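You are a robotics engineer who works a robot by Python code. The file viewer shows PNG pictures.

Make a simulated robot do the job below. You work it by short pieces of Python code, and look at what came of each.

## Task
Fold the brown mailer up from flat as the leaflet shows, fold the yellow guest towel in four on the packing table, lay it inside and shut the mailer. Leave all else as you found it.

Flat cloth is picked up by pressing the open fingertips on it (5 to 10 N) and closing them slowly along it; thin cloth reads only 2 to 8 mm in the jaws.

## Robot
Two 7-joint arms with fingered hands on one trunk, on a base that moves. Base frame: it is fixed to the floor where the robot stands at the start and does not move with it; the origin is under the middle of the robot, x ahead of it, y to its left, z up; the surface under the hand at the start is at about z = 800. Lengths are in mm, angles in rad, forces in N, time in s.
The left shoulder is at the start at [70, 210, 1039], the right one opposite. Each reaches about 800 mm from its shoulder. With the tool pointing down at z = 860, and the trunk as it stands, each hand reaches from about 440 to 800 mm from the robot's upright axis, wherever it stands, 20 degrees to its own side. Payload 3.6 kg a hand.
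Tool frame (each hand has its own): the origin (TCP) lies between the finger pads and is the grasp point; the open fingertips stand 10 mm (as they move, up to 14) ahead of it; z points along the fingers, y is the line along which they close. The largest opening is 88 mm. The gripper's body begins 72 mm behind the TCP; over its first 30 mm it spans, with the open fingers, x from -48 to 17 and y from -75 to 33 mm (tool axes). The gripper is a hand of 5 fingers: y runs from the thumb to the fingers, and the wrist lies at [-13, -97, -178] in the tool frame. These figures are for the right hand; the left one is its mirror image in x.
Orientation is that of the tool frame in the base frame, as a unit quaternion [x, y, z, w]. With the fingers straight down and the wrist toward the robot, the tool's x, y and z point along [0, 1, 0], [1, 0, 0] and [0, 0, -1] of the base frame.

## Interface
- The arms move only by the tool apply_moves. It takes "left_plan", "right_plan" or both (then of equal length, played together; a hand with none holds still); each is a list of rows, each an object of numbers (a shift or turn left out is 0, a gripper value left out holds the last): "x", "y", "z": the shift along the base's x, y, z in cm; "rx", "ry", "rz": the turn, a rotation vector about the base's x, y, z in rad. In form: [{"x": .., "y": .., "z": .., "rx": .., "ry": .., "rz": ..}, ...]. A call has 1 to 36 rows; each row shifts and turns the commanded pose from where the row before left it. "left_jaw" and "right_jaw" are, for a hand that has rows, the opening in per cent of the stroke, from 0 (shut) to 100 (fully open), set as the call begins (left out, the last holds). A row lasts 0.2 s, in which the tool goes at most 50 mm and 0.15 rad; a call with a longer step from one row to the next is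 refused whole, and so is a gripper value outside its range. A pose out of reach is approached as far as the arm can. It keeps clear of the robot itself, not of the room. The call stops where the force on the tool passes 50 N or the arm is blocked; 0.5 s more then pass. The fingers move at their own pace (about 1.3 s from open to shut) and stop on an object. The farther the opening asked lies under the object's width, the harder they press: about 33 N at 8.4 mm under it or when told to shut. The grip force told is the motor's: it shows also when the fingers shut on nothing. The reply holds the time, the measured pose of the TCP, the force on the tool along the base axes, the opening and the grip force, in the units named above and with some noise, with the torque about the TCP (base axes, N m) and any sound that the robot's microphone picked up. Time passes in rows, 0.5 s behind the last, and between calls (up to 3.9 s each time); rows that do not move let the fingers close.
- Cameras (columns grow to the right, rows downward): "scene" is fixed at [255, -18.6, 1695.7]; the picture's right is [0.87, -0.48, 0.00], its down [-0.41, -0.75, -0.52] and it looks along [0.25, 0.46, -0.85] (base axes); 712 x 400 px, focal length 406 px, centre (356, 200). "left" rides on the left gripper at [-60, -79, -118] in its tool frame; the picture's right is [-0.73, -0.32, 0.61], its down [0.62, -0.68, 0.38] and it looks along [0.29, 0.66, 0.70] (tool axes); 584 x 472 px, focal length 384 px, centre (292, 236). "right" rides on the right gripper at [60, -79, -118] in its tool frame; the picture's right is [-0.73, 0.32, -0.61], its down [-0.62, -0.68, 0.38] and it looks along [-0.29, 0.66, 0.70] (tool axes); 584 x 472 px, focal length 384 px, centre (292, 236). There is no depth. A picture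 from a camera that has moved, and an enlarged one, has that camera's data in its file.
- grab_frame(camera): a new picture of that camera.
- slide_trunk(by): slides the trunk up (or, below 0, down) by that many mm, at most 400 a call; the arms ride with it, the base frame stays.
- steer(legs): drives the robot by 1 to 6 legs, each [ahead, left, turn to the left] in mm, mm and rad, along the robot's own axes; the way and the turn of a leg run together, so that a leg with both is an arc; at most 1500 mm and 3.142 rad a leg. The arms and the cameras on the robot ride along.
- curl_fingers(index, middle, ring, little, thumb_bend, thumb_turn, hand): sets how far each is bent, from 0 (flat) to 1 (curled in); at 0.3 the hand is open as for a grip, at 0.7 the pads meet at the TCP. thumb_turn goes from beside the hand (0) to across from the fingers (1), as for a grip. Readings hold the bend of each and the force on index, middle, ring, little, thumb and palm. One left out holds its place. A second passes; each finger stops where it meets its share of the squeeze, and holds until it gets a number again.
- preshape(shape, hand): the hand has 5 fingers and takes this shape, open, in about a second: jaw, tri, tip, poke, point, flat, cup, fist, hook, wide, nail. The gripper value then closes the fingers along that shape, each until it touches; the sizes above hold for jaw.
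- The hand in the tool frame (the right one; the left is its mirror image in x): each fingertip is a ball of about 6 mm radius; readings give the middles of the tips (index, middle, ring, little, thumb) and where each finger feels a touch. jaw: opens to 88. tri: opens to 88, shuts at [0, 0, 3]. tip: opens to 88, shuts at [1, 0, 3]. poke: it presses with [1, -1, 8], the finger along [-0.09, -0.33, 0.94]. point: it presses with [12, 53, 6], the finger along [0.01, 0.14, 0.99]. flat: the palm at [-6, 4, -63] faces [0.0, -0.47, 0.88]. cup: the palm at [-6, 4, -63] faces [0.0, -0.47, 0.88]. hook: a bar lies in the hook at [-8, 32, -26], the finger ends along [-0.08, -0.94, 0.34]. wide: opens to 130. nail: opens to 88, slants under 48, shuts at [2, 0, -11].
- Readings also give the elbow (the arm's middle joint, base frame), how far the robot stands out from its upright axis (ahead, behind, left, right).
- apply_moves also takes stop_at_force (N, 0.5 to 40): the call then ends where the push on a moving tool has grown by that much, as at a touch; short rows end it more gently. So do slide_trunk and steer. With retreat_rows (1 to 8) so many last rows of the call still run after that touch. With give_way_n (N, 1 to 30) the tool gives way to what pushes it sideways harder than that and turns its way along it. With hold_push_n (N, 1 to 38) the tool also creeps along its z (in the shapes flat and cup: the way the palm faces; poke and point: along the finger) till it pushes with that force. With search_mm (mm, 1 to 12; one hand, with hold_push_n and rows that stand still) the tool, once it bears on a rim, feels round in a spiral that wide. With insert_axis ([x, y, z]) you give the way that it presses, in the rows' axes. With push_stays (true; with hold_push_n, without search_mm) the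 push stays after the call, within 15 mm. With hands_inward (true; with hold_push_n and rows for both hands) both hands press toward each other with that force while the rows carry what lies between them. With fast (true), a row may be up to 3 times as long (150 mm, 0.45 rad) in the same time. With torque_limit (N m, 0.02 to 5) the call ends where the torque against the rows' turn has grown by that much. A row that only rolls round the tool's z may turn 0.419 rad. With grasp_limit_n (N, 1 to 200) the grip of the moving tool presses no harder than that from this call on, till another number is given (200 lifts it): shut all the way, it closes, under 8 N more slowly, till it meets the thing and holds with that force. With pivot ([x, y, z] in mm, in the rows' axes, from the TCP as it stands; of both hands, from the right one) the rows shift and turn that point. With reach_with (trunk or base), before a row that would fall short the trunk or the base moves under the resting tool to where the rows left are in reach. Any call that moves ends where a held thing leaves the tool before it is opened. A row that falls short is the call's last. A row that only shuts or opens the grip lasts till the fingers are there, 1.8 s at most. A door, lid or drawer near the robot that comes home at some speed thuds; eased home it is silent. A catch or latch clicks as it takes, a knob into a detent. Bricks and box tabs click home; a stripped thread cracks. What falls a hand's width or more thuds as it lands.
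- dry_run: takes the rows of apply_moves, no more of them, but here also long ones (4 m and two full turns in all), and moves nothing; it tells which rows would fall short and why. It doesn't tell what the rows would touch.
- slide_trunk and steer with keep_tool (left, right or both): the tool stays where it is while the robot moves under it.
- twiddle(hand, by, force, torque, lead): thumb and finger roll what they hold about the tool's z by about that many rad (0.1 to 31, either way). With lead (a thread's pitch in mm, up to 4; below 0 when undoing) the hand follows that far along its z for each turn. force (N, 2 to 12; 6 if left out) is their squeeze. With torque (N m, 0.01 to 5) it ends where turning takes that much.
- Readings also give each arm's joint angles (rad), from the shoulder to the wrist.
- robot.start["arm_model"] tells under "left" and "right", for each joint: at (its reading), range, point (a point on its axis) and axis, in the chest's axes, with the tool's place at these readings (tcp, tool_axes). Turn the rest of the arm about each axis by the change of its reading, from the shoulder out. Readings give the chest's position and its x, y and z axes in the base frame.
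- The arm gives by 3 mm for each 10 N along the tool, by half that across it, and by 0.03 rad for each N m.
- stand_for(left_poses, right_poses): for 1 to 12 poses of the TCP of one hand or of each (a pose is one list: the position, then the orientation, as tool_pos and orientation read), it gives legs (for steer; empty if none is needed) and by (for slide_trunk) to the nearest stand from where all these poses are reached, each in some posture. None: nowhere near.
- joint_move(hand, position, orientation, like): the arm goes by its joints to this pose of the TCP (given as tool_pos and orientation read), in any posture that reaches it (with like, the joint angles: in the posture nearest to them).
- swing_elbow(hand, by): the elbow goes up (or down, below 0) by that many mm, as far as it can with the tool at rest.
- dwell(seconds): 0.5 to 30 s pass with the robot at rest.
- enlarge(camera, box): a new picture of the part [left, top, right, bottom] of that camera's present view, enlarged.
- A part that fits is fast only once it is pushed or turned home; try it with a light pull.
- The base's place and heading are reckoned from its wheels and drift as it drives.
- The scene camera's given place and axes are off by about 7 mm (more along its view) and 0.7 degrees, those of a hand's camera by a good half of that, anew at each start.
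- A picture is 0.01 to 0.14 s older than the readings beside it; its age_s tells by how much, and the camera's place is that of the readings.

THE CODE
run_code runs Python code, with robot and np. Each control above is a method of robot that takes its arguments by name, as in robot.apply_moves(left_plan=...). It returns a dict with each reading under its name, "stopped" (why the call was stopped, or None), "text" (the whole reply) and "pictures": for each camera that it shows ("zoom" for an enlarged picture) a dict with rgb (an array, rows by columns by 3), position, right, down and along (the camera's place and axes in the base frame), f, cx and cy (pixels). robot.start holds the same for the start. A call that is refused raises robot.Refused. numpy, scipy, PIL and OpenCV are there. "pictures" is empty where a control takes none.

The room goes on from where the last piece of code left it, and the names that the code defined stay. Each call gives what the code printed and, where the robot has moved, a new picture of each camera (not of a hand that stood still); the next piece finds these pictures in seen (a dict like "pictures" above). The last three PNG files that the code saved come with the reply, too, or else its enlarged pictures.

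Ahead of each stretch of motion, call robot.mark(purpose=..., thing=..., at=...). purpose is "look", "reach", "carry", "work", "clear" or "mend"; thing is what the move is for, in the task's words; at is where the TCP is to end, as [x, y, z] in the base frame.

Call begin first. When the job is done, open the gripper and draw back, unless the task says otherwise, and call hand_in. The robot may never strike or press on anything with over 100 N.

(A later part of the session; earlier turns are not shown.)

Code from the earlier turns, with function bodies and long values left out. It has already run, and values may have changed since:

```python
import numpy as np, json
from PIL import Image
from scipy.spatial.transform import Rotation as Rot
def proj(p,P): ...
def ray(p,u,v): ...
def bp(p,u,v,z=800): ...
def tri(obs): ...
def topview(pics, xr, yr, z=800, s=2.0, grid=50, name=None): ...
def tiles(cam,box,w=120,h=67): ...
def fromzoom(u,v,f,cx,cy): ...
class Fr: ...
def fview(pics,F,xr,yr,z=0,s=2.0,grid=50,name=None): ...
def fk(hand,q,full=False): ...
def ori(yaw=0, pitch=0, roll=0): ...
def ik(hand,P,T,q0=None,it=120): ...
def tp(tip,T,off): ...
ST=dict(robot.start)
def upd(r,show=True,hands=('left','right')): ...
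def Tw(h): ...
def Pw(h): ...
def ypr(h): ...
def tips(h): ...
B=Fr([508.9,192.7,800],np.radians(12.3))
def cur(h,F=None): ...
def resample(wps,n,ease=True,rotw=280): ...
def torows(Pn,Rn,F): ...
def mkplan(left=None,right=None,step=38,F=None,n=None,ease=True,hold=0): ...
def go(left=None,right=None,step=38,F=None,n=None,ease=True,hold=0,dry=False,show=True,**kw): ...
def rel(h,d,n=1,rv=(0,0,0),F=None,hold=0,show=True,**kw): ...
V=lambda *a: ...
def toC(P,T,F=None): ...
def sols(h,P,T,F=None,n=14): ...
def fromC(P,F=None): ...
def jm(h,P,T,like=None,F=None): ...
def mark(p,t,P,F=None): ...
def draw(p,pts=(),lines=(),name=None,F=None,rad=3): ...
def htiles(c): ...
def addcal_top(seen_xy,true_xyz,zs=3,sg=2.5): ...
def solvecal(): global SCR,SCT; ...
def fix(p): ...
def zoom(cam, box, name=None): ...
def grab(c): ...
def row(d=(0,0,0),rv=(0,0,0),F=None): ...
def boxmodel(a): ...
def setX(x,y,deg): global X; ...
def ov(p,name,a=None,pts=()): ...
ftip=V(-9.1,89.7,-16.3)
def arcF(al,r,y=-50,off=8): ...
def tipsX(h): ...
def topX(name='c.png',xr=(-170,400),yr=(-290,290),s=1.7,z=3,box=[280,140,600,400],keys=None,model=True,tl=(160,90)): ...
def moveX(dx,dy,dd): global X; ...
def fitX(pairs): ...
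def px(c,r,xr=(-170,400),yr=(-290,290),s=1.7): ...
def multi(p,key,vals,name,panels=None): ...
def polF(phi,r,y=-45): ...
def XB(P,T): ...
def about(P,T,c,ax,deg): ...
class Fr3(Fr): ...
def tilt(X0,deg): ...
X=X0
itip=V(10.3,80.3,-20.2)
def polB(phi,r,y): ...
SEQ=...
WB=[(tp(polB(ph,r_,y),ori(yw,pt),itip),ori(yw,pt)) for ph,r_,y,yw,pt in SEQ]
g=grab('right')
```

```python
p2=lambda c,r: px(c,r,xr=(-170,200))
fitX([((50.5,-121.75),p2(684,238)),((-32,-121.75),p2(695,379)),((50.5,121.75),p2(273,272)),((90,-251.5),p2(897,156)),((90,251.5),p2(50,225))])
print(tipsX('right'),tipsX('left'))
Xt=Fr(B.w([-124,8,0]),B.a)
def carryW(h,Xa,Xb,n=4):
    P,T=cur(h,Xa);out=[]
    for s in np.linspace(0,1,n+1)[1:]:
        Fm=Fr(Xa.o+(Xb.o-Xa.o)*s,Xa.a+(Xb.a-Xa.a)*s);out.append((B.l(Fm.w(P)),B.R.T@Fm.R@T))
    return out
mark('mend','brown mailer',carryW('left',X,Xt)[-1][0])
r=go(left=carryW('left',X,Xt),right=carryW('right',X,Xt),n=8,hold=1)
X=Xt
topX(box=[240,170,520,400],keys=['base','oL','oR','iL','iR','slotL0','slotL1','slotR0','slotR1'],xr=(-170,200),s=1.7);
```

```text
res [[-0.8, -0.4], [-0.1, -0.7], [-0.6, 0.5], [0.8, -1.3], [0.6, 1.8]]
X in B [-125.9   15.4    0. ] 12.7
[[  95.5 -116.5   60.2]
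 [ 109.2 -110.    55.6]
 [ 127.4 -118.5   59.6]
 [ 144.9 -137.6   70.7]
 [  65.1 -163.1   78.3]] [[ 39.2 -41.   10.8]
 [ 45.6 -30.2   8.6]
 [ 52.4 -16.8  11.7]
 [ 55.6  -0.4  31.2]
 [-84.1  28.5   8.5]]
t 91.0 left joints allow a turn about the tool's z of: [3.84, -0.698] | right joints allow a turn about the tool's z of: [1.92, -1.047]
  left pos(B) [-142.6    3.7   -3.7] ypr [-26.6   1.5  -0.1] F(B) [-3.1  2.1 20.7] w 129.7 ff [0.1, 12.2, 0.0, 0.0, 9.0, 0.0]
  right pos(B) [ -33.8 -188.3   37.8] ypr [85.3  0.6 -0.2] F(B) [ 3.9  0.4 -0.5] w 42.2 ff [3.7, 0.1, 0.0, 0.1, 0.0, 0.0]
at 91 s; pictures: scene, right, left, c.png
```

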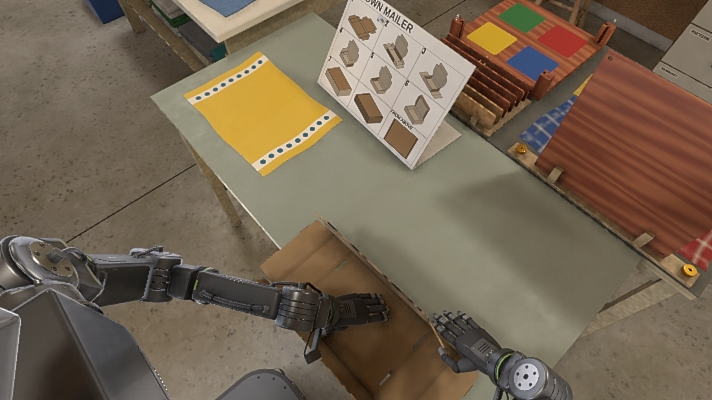

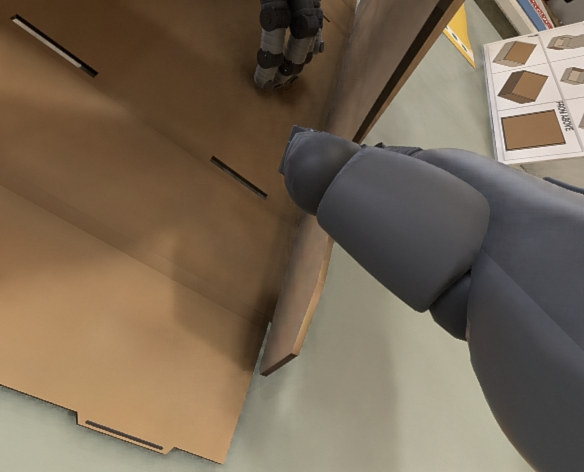

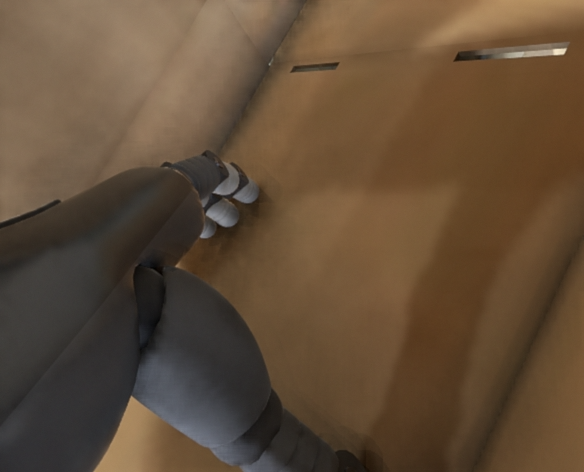

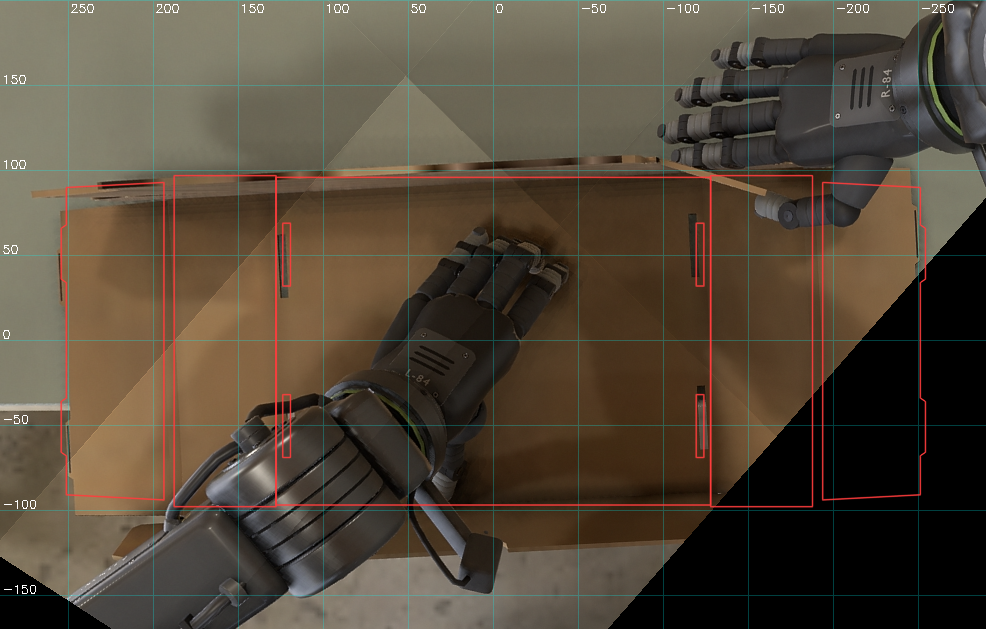

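```python
fitX([((50.5,-121.75),p2(693,246)),((-32,-121.75),p2(701,386)),((50.5,121.75),p2(283,266)),((90,-251.5),p2(911,169)),((90,251.5),p2(61,211))])
o9=ori(90,0)
WB=[(tp(polB(ph,r_,y),o9,itip),o9) for ph,r_,y in[(97,53,-110),(108,50,-107),(120,49,-105)]]
mark('work','brown mailer, back wall',tp(polB(138,48,-105),o9,itip),X)
r=go(right=WB,F=X,step=10);t=tipsX('right');print(t,ST['right_touch'],np.degrees(np.arctan2(t[0,2]-1.9,t[0,0]-96)))
WB=[(tp(polB(ph,r_,y),o9,itip),o9) for ph,r_,y in[(129,48,-105),(139,48,-105)]]
r=go(right=WB,F=X,n=4,ease=False,stop_at_force=6,hold=2);t=tipsX('right');print(t,ST['right_touch'],np.degrees(np.arctan2(t[0,2]-1.9,t[0,0]-96)),ST['left_force'],ST['left_finger forces'])
ANG={'front':63,'back':140,'lid':-10}
ov(grab('right'),'b.png');ov(grab('left'),'c.png');
```

```text
res [[-0.2, -1.2], [-0.2, -0.6], [-0.3, 0.8], [0.3, -0.7], [0.4, 1.7]]
X in B [-125.3    8.2    0. ] 2.8
t 92.8 right joints allow a turn about the tool's z of: [1.92, -0.873]
  right pos(B) [ -31.5 -175.1   26.8] ypr [92.6  0.2 -0. ] F(B) [ 3.2 -2.2  2.2] w 41.8 ff [4.0, 0.0, 0.1, 0.0, 0.0, 0.0]
[[  78.9 -107.2   45.4]
 [  93.3  -99.2   43.1]
 [ 112.2 -106.1   47.2]
 [ 131.3 -123.6   58.6]
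 [  53.9 -155.7   66.1]] [[8.0, 80.0, -19.0], None, None, None, None] 111.4599607304857
STOPPED: stopped in row 6 (right hand): the force on the tool changed by as much as was asked; the commanded pose now lies on the row's line, as far along as the tool got
t 94.5 right joints allow a turn about the tool's z of: [1.92, -1.047] | stopped in row 6 (right hand): the force on the tool changed by as much as was asked; the commanded pose now lies on the row's line, as far along as the tool got
  right pos(B) [ -44.1 -175.5   16. ] ypr [91.6  1.4  0.2] F(B) [ 3.3 -0.4  2.3] w 42.6 ff [4.3, 0.0, 0.0, 0.1, 0.0, 0.0]
[[  69.6 -106.8   38.2]
 [  82.4  -99.5   34. ]
 [ 101.2 -106.8   38. ]
 [ 119.9 -124.9   48.9]
 [  42.  -155.8   56.1]] [[8.3, 80.7, -18.6], None, None, None, None] 126.02737338510362 [-0.7, 0.4, 5.6] [0.1, 3.6, 0.1, 0.1, 2.7, 0.0]
at 95 s; pictures: scene, right, b.png, c.png
```

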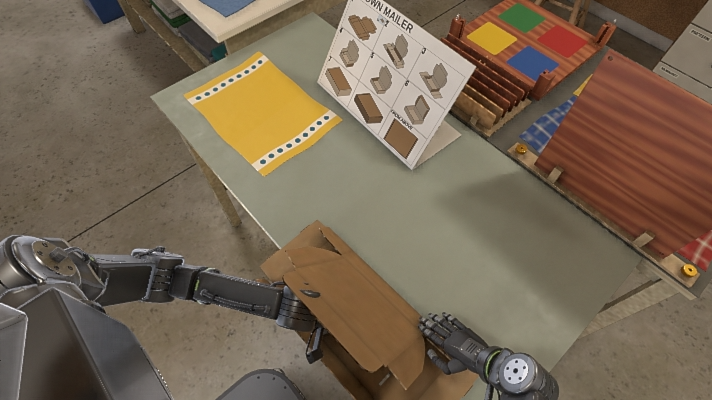

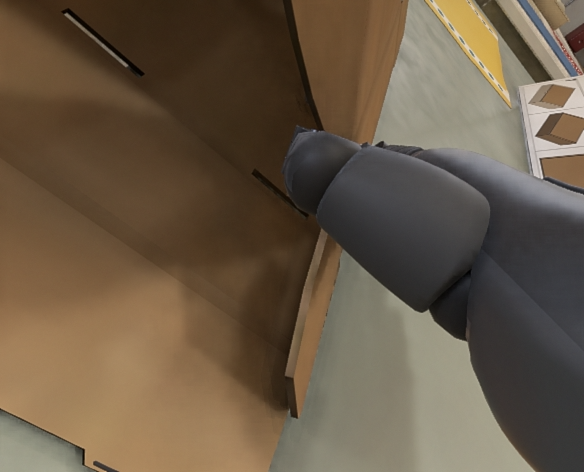

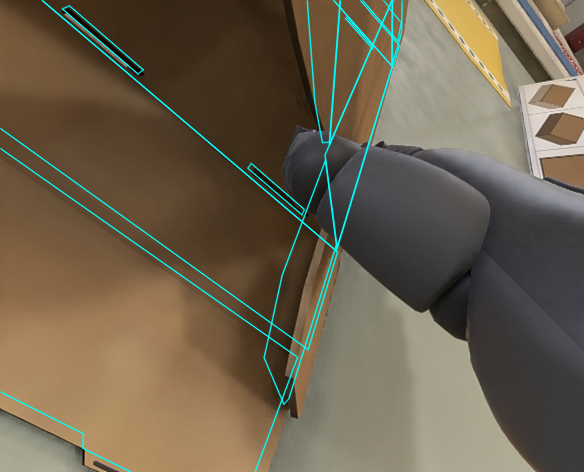

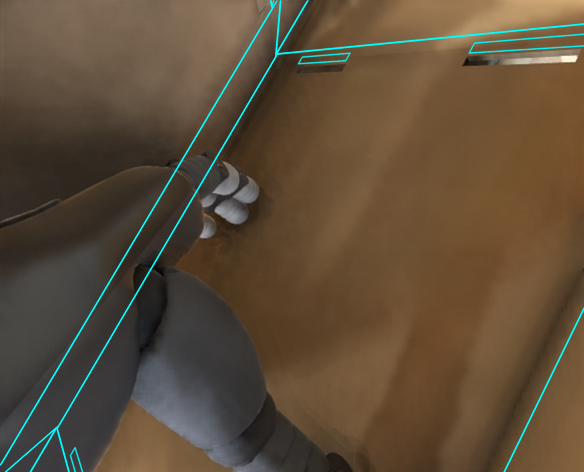

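```python
r=upd(robot.apply_moves(left_plan=[{}]*3,hold_push_n=20,push_stays=True),hands=['left'])
r=rel('right',(-6,0,-7),n=3,F=X,hold=3);t=tipsX('right');print(t,ST['right_touch'],np.degrees(np.arctan2(t[0,2]-1.9,t[0,0]-96)),ST['left_force'],ST['left_finger forces'])
ov(grab('right'),'b.png');
```

```text
t 95.8 left joints allow a turn about the tool's z of: [3.84, -0.698]
  left pos(B) [-142.9    2.    -4.9] ypr [-27.3   1.2  -0.2] F(B) [ 1.5  0.6 14.8] w 130.0 ff [0.1, 5.3, 0.1, 0.1, 9.4, 0.0]
t 97.2 right joints allow a turn about the tool's z of: [1.92, -1.222]
  right pos(B) [ -49.7 -172.9   11.5] ypr [91.5  1.9  0.2] F(B) [ 5.4 -4.   7.3] w 44.1 ff [8.5, 0.1, 0.1, 0.0, 0.0, 0.0]
[[  65.8 -103.    37.5]
 [  77.2  -96.8   30.3]
 [  95.9 -104.2   34.2]
 [ 114.6 -122.4   44.9]
 [  36.7 -153.1   51.9]] [[5.2, 83.7, -20.9], None, None, None, None] 130.30842843417324 [0.9, 3.1, 19.8] [0.1, 9.6, 0.1, 0.0, 12.0, 0.0]
at 97 s; pictures: scene, right, left, b.png
```

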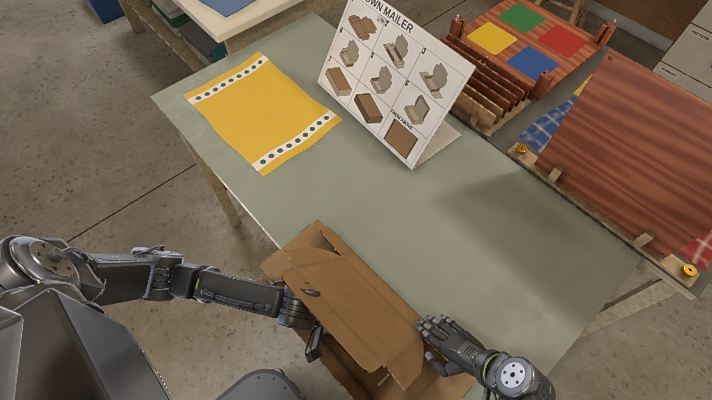

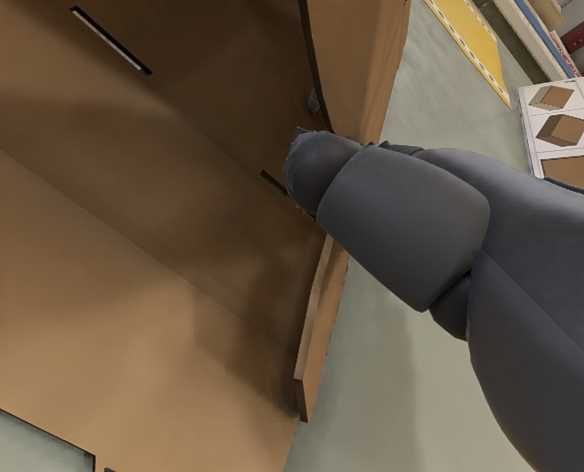

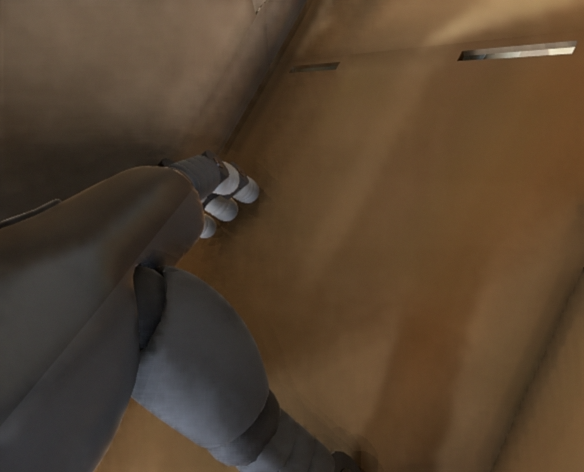

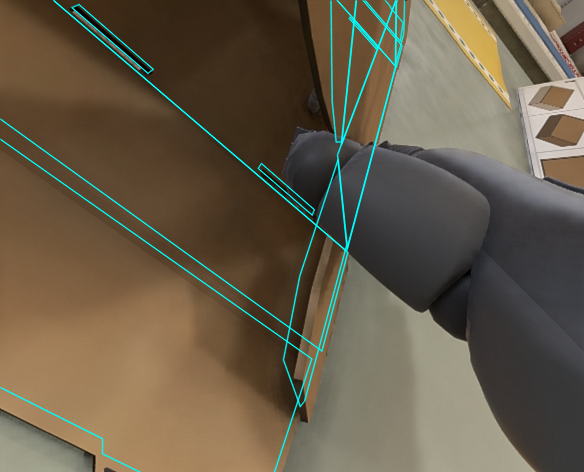

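```python
WB=[(tp(polB(ph,r_,y),o9,itip),o9) for ph,r_,y in[(115,49,-106),(95,50,-107),(75,52,-110),(58,56,-120)]]+[(tp(V(140,-150,45),o9,itip),o9),(tp(V(142,-185,45),o9,itip),o9)]
mark('clear','brown mailer, back wall',WB[-1][0],X)
r=go(right=WB,F=X,step=16,hold=2);print(tipsX('right'))
ANG={'front':63,'back':70,'lid':0}
ov(zoom('scene',[260,130,560,400]),'a.png');ov(grab('right'),'b.png');ov(grab('left'),'c.png');
```

```text
t 100.8 right joints allow a turn about the tool's z of: [2.443, 0.0]
  right pos(B) [  40.4 -250.4   20. ] ypr [93.5 -1.3 -0.1] F(B) [0.1 0.4 0.2] w 40.4 ff [0.0, 0.1, 0.0, 0.0, 0.0, 0.0]
[[ 142.2 -185.9   37.6]
 [ 160.2 -177.4   33.9]
 [ 179.2 -183.8   38.3]
 [ 198.5 -200.8   50.1]
 [ 121.5 -233.8   58.4]]
at 101 s; pictures: scene, right, a.png, b.png, c.png
```

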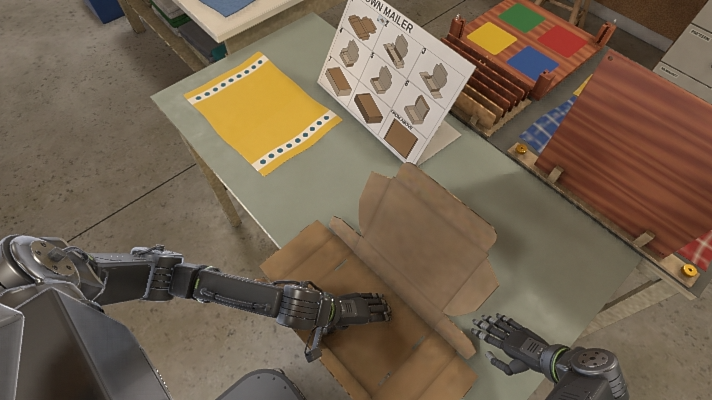

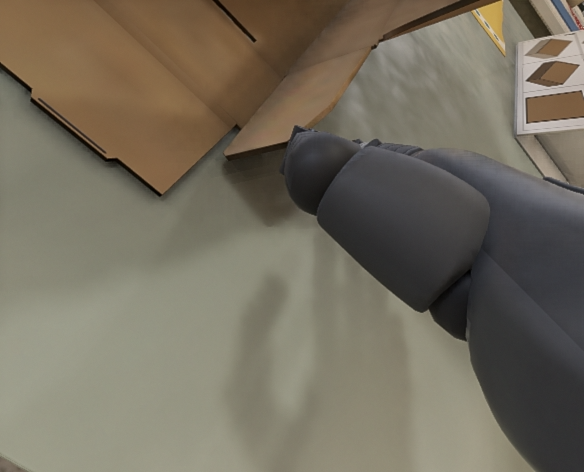

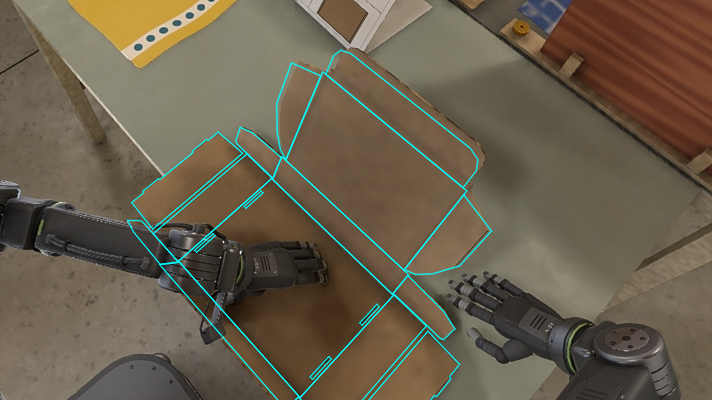

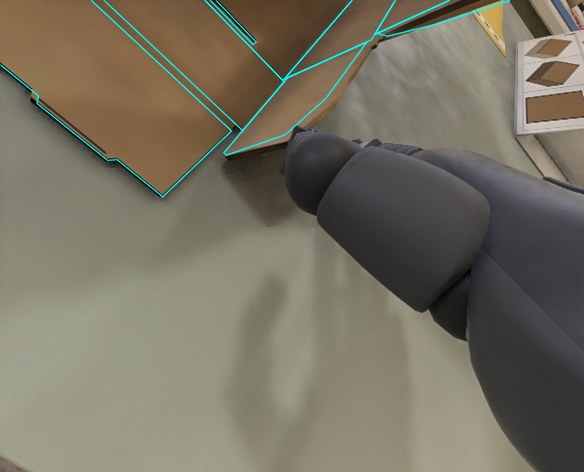

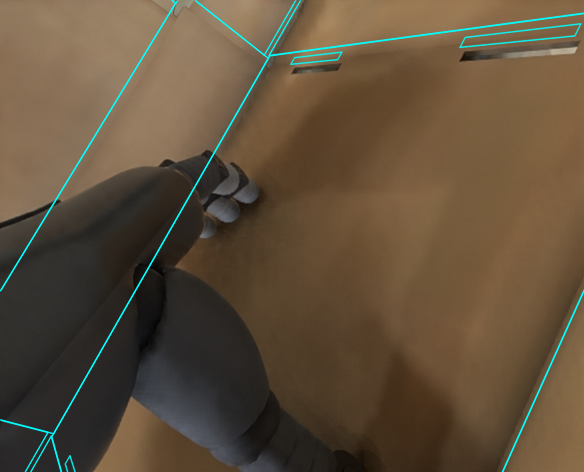

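```python
def hingepic(): return zoom('scene',[350,150,510,320])
za=hingepic();r=upd(robot.dwell(seconds=3),False);zb=hingepic();r=upd(robot.dwell(seconds=6),False);zc=hingepic()
Image.fromarray(np.vstack([za['rgb'][0:260,300:650],zb['rgb'][0:260,300:650],zc['rgb'][0:260,300:650]])).resize((700,1560)).save('a.png')
multi(zoom('scene',[300,320,420,400]),'front',[55,60,65],'b.png')
ov(grab('right'),'c.png');
```

```text
at 110 s; pictures: scene, a.png, b.png, c.png
```

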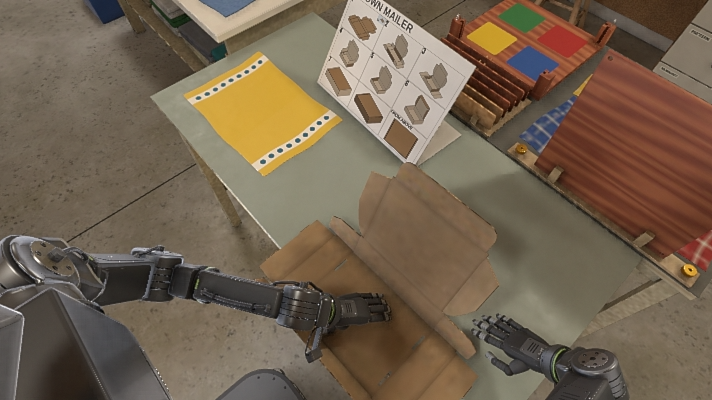

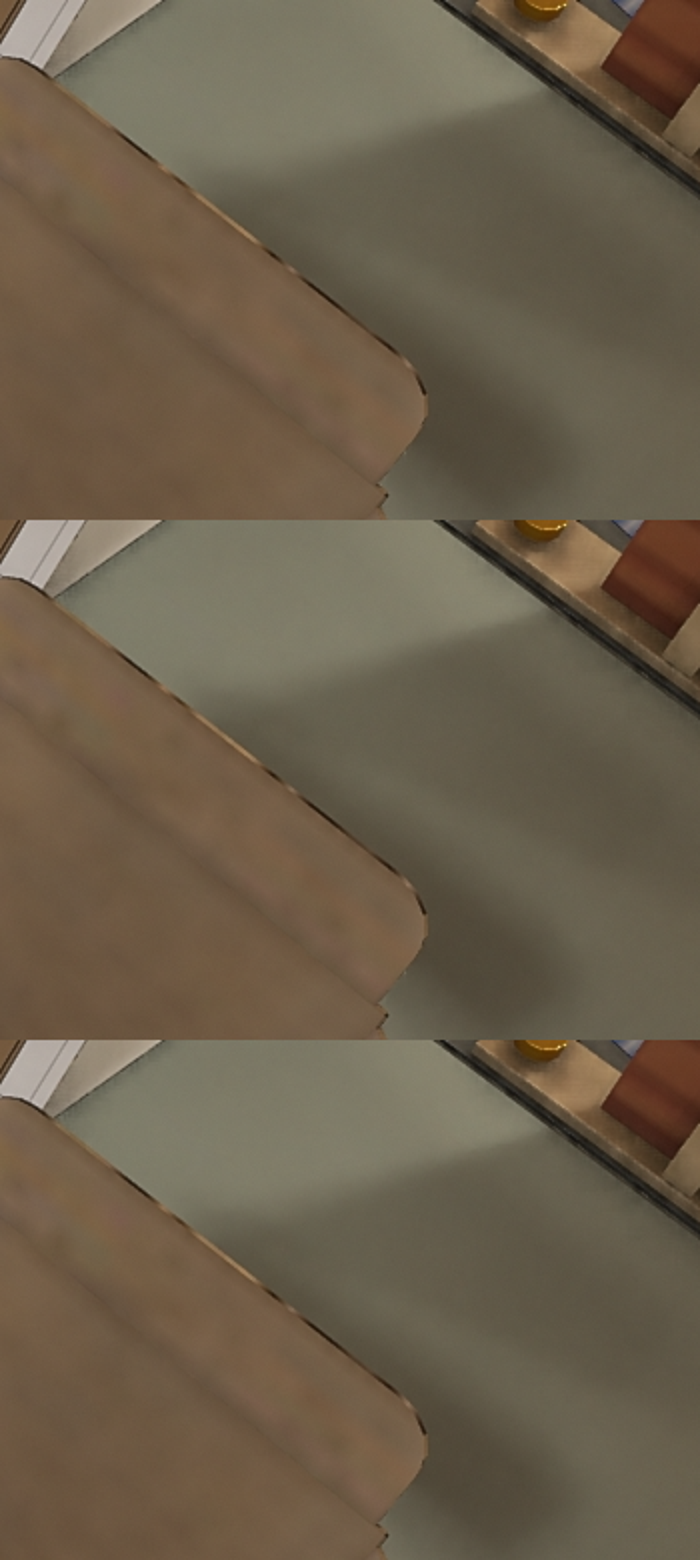

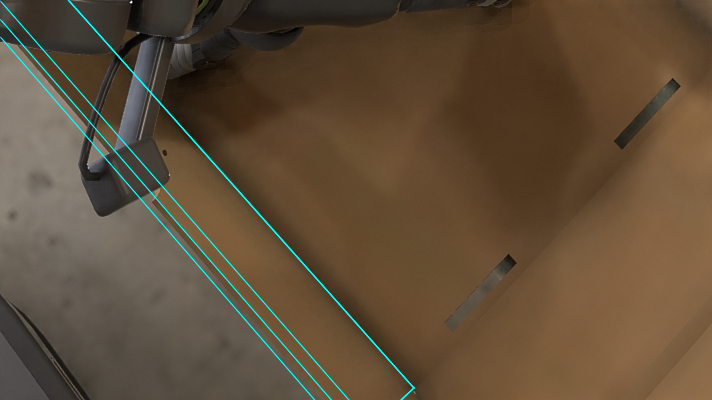

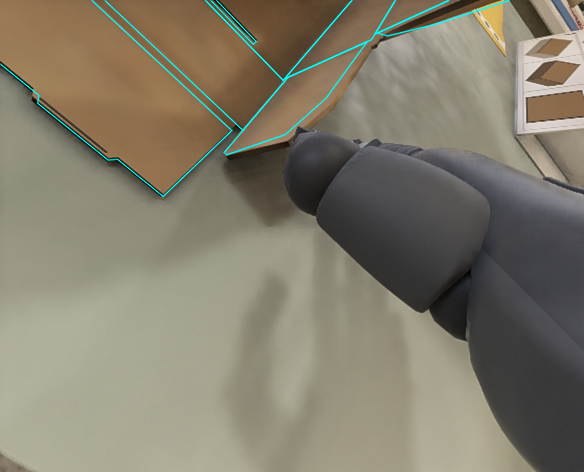

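```python
ANG={'front':57,'back':66,'lid':3,'dR':22}
Tl=ori(-85,0.9);Pl=V(12,48,0)
mark('reach','brown mailer, base',Pl,X)
P0,T0_=cur('left',X)
Wl=[(P0+[4,0,22],T0_),((P0+Pl)/2+[6,0,24],ori(-55,1)),(Pl+[0,0,20],Tl),(Pl+[0,0,9],Tl)]
go(left=Wl,F=X,dry=True)
def earpt(which,e,w,h=28,d=62,off=7.5):
    # which: 'fR','bR','fL','bL'
    sx=-1 if which[0]=='f' else 1; sy=1 if which[1]=='L' else -1
    w=np.radians(w);e=np.radians(e)
    up=V(sx*np.cos(w),0,np.sin(w)); nin=V(-sx*np.sin(w),0,np.cos(w)); out=V(0,sy,0)
    dirv=np.cos(e)*out+np.sin(e)*nin; no=np.sin(e)*out-np.cos(e)*nin
    return V(-97 if sx<0 else 96,sy*126,1.9)+h*up+d*dirv+off*no
for e in (0,30,60,90,120): print(e,np.round(earpt('bR',e,68)),np.round(earpt('fR',e,75)))
```

```text
DRY 9 every row is in reach
left fingertips at the last pose, as now bent (base frame): [[402.0, 155.0, 813.0], [416.0, 160.0, 811.0], [429.0, 165.0, 814.0], [442.0, 175.0, 833.0], [357.0, 289.0, 813.0]]
0 [ 113. -188.   25.] [-111. -188.   27.]
30 [  84. -183.   37.] [ -81. -183.   35.]
60 [  60. -163.   47.] [ -56. -163.   42.]
90 [  49. -134.   51.] [ -44. -134.   45.]
120 [  53. -101.   49.] [ -49. -101.   44.]
at 110 s; pictures: scene
```

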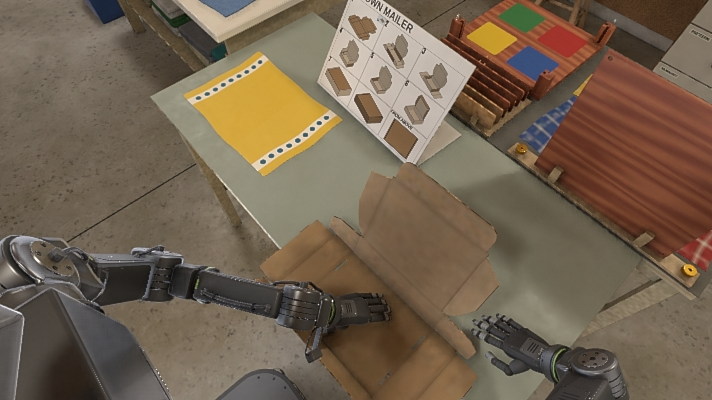

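```python
def cmd(h,F=None):
    F=F or B
    T=Tw(h);f=T.T@np.array(ST[h+'_force'],float)
    P=Pw(h)-T@(f*V(.15,.15,.3)); T=Rot.from_rotvec(-0.03*np.array(ST[h+'_torque'],float)).as_matrix()@T
    return F.l(P),F.R.T@T
def mkplan(left=None,right=None,step=38,F=None,n=None,ease=True,hold=0):
    F=F or B
    W={h:[cmd(h,F)]+list(w) for h,w in(('left',left),('right',right)) if w is not None}
    if n is None:
        L=max(resample(w,None) for w in W.values()); n=max(1,int(np.ceil(L/step)))
        if ease and n>=3:n+=1
    return {h+'_plan':torows(*resample(w,n,ease),F)+[{}]*hold for h,w in W.items()}
def press(h,N=20,n=4): return upd(robot.apply_moves(**{h+'_plan':[{}]*n},hold_push_n=N,push_stays=True),hands=[h])
Wl=[(P0+[4,0,14],T0_),((P0+Pl)/2+[6,0,16],ori(-55,1)),(Pl+[0,0,10],Tl),(Pl+[0,0,-2],Tl)]
r=go(left=Wl,F=X);r=press('left');print(tipsX('left'))
WE=[(tp(earpt('bR',0,66,off=14),ori(93,-3),itip),ori(93,-3))]
for e,yw,tip in[(15,92,itip),(35,90,itip),(55,86,itip),(75,78,(itip+ftip)/2),(92,70,ftip),(108,64,ftip),(124,60,ftip)]:
    WE.append((tp(earpt('bR',e,68,d=60),ori(yw,-3),tip),ori(yw,-3)))
mark('work','brown mailer, right rear ear',WE[-1][0],X)
r=go(right=WE,F=X,step=20,hold=1);print(tipsX('right'),ST['right_touch'])
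ANG['ebR']=124
ov(zoom('scene',[300,230,520,400]),'a.png');ov(grab('right'),'b.png');ov(grab('left'),'c.png');
```

```text
t 112.1 left joints allow a turn about the tool's z of: [2.618, -1.745]
  left pos(B) [-115.8   59.2   -3.3] ypr [-82.2   0.6   0.2] F(B) [ 0.5 -0.1  4.7] w 129.6 ff [0.0, 2.6, 0.0, 0.1, 2.3, 0.1]
t 113.1 left joints allow a turn about the tool's z of: [2.618, -1.92]
  left pos(B) [-115.7   57.4   -5.5] ypr [-82.1   1.1   0.4] F(B) [-1.5  3.1 19.7] w 130.1 ff [0.3, 9.8, 0.1, 0.1, 9.7, 0.0]
[[ 11.3 -22.3   8.7]
 [ 27.5 -21.8   8.7]
 [ 41.1 -19.5   9.6]
 [ 56.4 -13.5  29.3]
 [  4.9 118.9   7. ]]
t 117.0 right joints allow a turn about the tool's z of: [1.222, -2.967]
  right pos(B) [-112.  -163.5   35.2] ypr [62.9 -3.  -0.2] F(B) [-0.2 -0.8  0.3] w 40.3 ff [0.0, 0.5, 0.0, 0.0, 0.0, 0.1]
[[  36.9  -97.    50.4]
 [  56.7  -99.    46.5]
 [  69.8 -114.1   51.1]
 [  77.9 -138.1   63.4]
 [  -5.  -127.2   72.6]] [None, [-4.6, 96.2, -15.4], None, None, None]
at 117 s; pictures: scene, right, left, a.png, b.png, c.png
```

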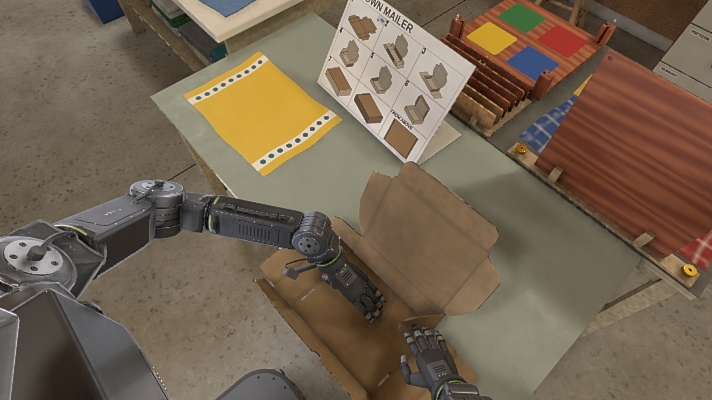

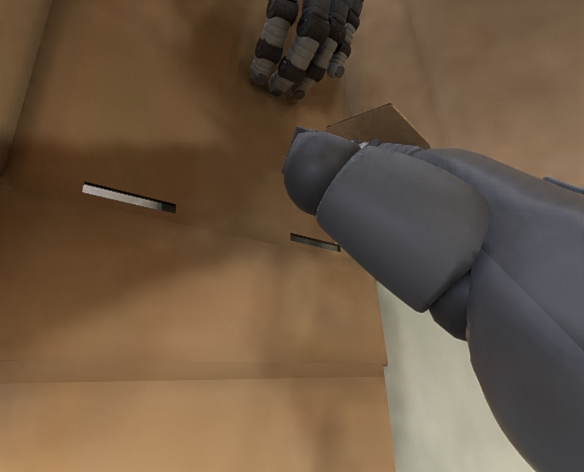

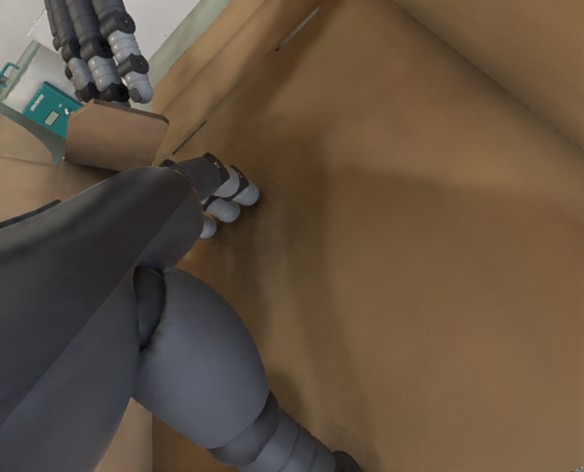

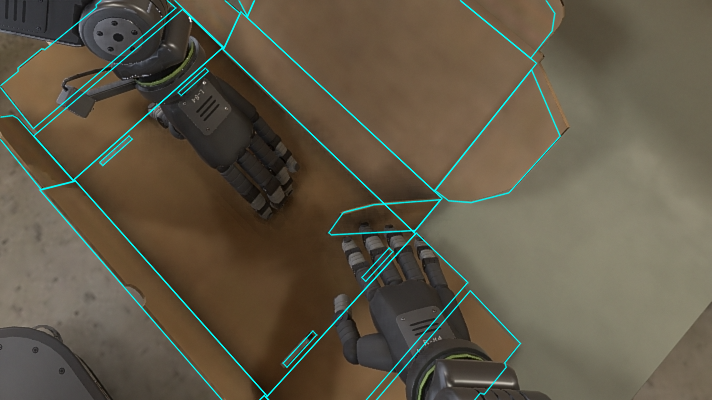

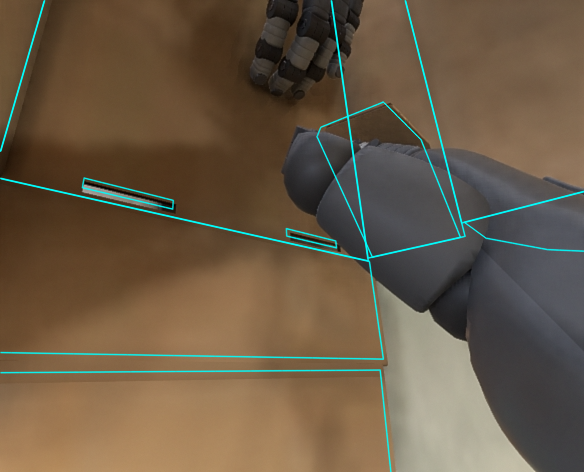

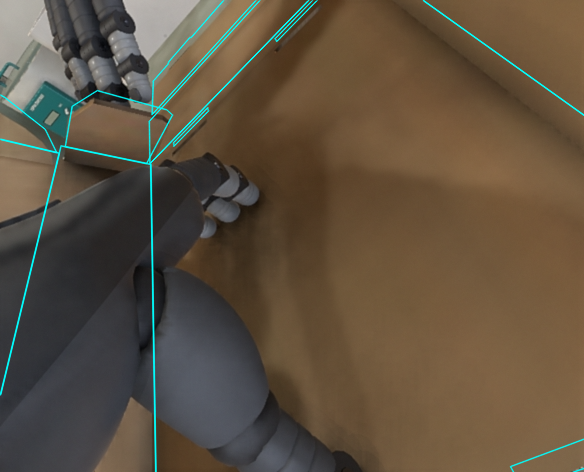

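```python
def FT(h): return np.array(ST[h+'_fingertips'],float)
def onplane(pt,n,T,ref,tipsT,off=7.5):
    # TCP so that tip `ref` is over pt and the deepest tip lies `off` outside of the plane
    P=np.array(pt,float)-T@ref
    dep=((P+tipsT@T.T)-pt)@n
    return P+n*(off-dep.min())
def frontplane(w,r,y):
    a=np.radians(w);return V(-97-r*np.cos(a),y,1.9+r*np.sin(a)),V(-np.sin(a),0,-np.cos(a))
def earplane(which,e,w,h=28,d=62):
    p0=earpt(which,e,w,h,d,0);return p0,earpt(which,e,w,h,d,1)-p0
TT=FT('right')[:4]
Wa=[(onplane(*earplane('bR',e,67,d=d),ori(yw,-3),ftip,TT),ori(yw,-3)) for e,d,yw in[(104,63,60),(84,68,60),(64,74,60)]]
Wa+=[(tp(V(5,-195,72),ori(58,0),ftip),ori(58,0)),(tp(V(-90,-140,85),ori(50,5),ftip),ori(50,5)),(tp(V(-155,-85,72),ori(45,10),ftip),ori(45,10)),(tp(V(-158,-72,35),ori(45,10),ftip),ori(45,10))]
Wb=[(onplane(*frontplane(w,42,-68),ori(45,pt),ftip,TT),ori(45,pt)) for w,pt in[(55,10),(75,8),(95,5),(115,2),(135,0)]]
go(right=Wa+Wb,F=X,dry=True,step=30)
for P,T in Wb: print(np.round(P+FT('right')@T.T).tolist())
```

```text
DRY 18 every row is in reach
right fingertips at the last pose, as now bent (base frame): [[308.0, 89.0, 842.0], [329.0, 88.0, 839.0], [342.0, 72.0, 843.0], [349.0, 48.0, 854.0], [267.0, 59.0, 862.0]]
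[[-157.0, -62.0, 27.0], [-138.0, -68.0, 25.0], [-130.0, -87.0, 28.0], [-130.0, -114.0, 36.0], [-208.0, -83.0, 38.0]]
[[-145.0, -62.0, 40.0], [-126.0, -68.0, 37.0], [-118.0, -87.0, 41.0], [-118.0, -114.0, 49.0], [-196.0, -82.0, 53.0]]
[[-128.0, -62.0, 47.0], [-109.0, -68.0, 44.0], [-100.0, -87.0, 48.0], [-100.0, -113.0, 58.0], [-178.0, -82.0, 63.0]]
[[-111.0, -61.0, 48.0], [-92.0, -68.0, 45.0], [-83.0, -87.0, 49.0], [-82.0, -113.0, 60.0], [-160.0, -81.0, 66.0]]
[[-94.0, -61.0, 42.0], [-76.0, -68.0, 38.0], [-67.0, -86.0, 42.0], [-66.0, -112.0, 54.0], [-143.0, -80.0, 62.0]]
at 117 s; pictures: scene
```

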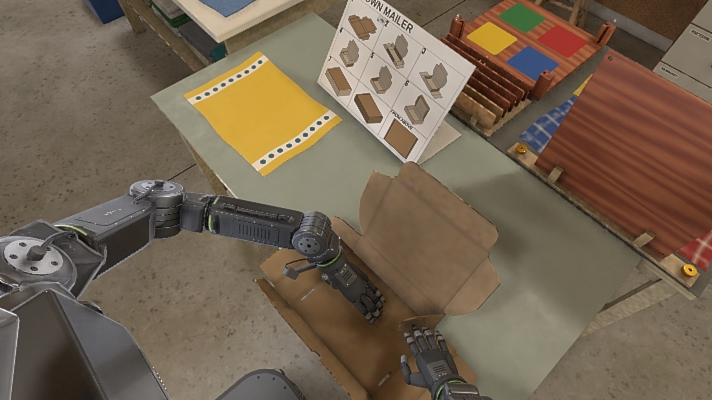

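```python
mark('reach','brown mailer, front wall',Wa[-1][0],X)
r=go(right=Wa,F=X,step=30)
Wb=[(onplane(*frontplane(w,41,-68),ori(45,pt),ftip,TT),ori(45,pt)) for w,pt in[(55,10),(75,8),(95,5),(115,2),(130,0),(143,0)]]
mark('work','brown mailer, front wall',Wb[-1][0],X)
r=go(right=Wb,F=X,step=16,hold=1);print(tipsX('right'))
Wc=[(onplane(*frontplane(w,41,-68),ori(45,pt),ftip,TT),ori(45,pt)) for w,pt in[(120,0),(100,2),(80,4),(68,5)]]+[(tp(V(-140,-160,30),ori(45,3),ftip),ori(45,3))]
mark('reach','brown mailer, right front ear',Wc[-1][0],X)
r=go(right=Wc,F=X,step=20,hold=1);print(tipsX('right'))
ANG.update(front=78,ebR=62)
ov(zoom('scene',[300,260,500,400]),'a.png');ov(grab('right'),'b.png');ov(grab('left'),'c.png');
```

```text
t 120.4 right joints allow a turn about the tool's z of: [1.92, -3.84]
  right pos(B) [-347.6 -128.7    5.6] ypr [48.2  9.8 -0.2] F(B) [-0.2  0.   0. ] w 40.4 ff [0.0, 0.1, 0.1, 0.0, 0.0, 0.0]
t 122.7 right joints allow a turn about the tool's z of: [1.396, -4.363]
  right pos(B) [-258.5 -125.1   17.5] ypr [47.6  0.8 -0.2] F(B) [-5.5 -0.4  1.4] w 40.3 ff [0.0, 0.0, 5.4, 0.0, 0.0, 0.1]
[[ -89.7  -63.5   37.9]
 [ -70.9  -70.4   34.6]
 [ -66.8  -87.6   35.7]
 [ -61.5 -114.5   50. ]
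 [-139.   -82.4   57. ]]
t 125.1 right joints allow a turn about the tool's z of: [1.92, -0.175]
  right pos(B) [-321.7 -217.4    6.8] ypr [47.8  3.1  0.1] F(B) [-0.2  0.4 -0.6] w 40.3 ff [0.0, 0.1, 0.0, 0.0, 0.1, 0.0]
[[-158.1 -153.    30.5]
 [-139.3 -159.7   27.4]
 [-130.9 -177.4   30.5]
 [-130.1 -204.3   41.6]
 [-207.8 -172.7   47.7]]
at 125 s; pictures: scene, right, a.png, b.png, c.png
```

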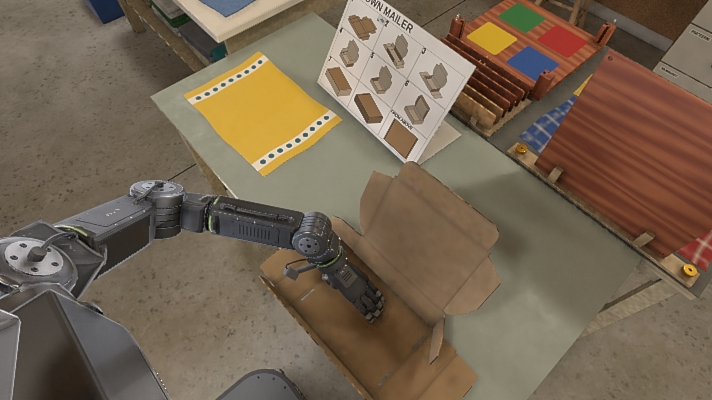

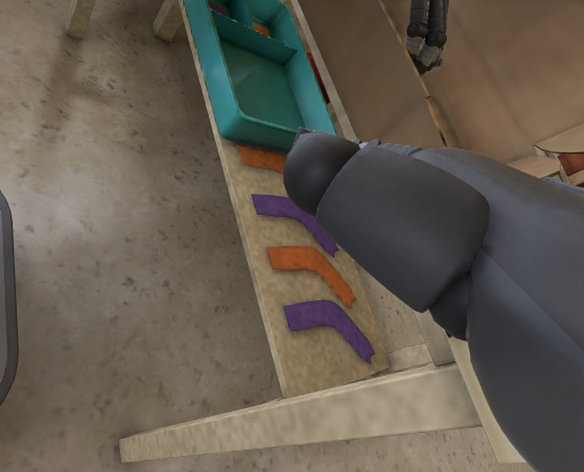

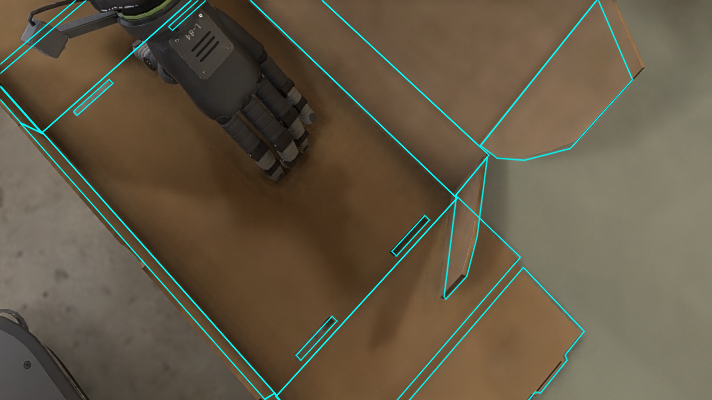

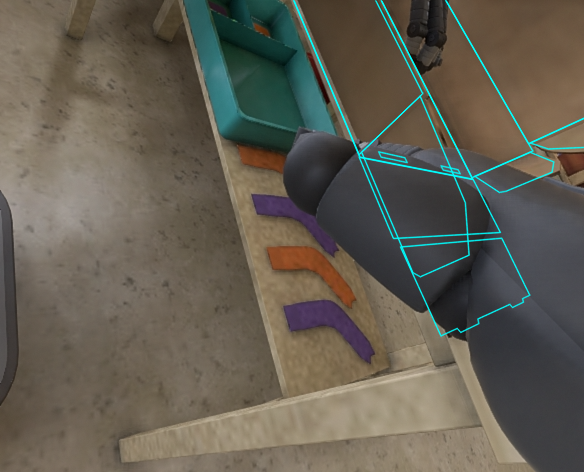

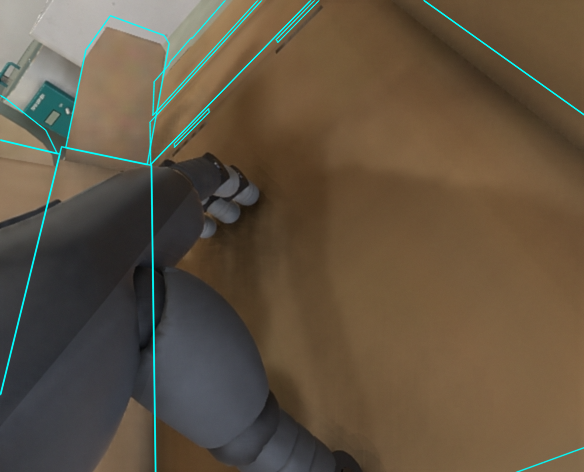

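```python
ANG.update(front=74,ebR=63)
rtip=V(-27,82,-20)
WE=[(onplane(*earplane('fR',e,76,d=d,h=27),ori(yw,0),tip,TT),ori(yw,0)) for e,d,yw,tip in[(0,55,45,rtip),(20,57,50,rtip),(40,58,58,(rtip+ftip)/2),(60,58,68,ftip),(80,60,78,ftip),(97,62,86,ftip),(113,62,90,ftip),(130,62,92,ftip)]]
mark('work','brown mailer, right front ear',WE[-1][0],X)
r=go(right=WE,F=X,step=22,hold=1);print(tipsX('right'),ST['right_touch'])
ANG['efR']=130
ov(grab('left'),'a.png')
WE=[(onplane(*earplane('fR',e,76,d=d,h=27),ori(yw,0),tip,TT),ori(yw,0)) for e,d,yw,tip in[(108,62,88,ftip),(85,62,80,ftip),(62,62,70,ftip)]]
WE+=[(tp(V(-85,-200,48),ori(60,8),ftip),ori(60,8)),(tp(V(-120,-215,45),ori(50,20),ftip),ori(50,20))]
mark('reach','brown mailer, right side wall',WE[-1][0],X)
r=go(right=WE,F=X,step=25)
ANG['efR']=66
ov(zoom('scene',[300,260,500,400]),'b.png');ov(grab('left'),'c.png');
```

```text
t 128.3 right joints allow a turn about the tool's z of: [1.745, -3.142]
  right pos(B) [-173.5 -178.5   25.2] ypr [94.8 -0.4 -0.1] F(B) [ 1.  -1.1  0.2] w 40.0 ff [0.8, 0.1, 0.0, 0.0, 0.0, 0.1]
[[ -68.6 -104.1   43.8]
 [ -52.1  -95.3   40.6]
 [ -33.5 -101.    44.1]
 [ -13.3 -118.    56.3]
 [ -89.4 -153.    64.2]] [[12.8, 85.5, -18.3], None, None, None, None]
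t 132.6 right joints allow a turn about the tool's z of: [0.349, -3.84]
  right pos(B) [-2.911e+02 -2.693e+02 -1.000e-01] ypr [53.  20.3 -0.3] F(B) [-0.6 -0.2 -0.4] w 40.1 ff [0.1, 0.0, 0.0, 0.0, 0.0, 0.0]
at 133 s; pictures: scene, right, a.png, b.png, c.png
```

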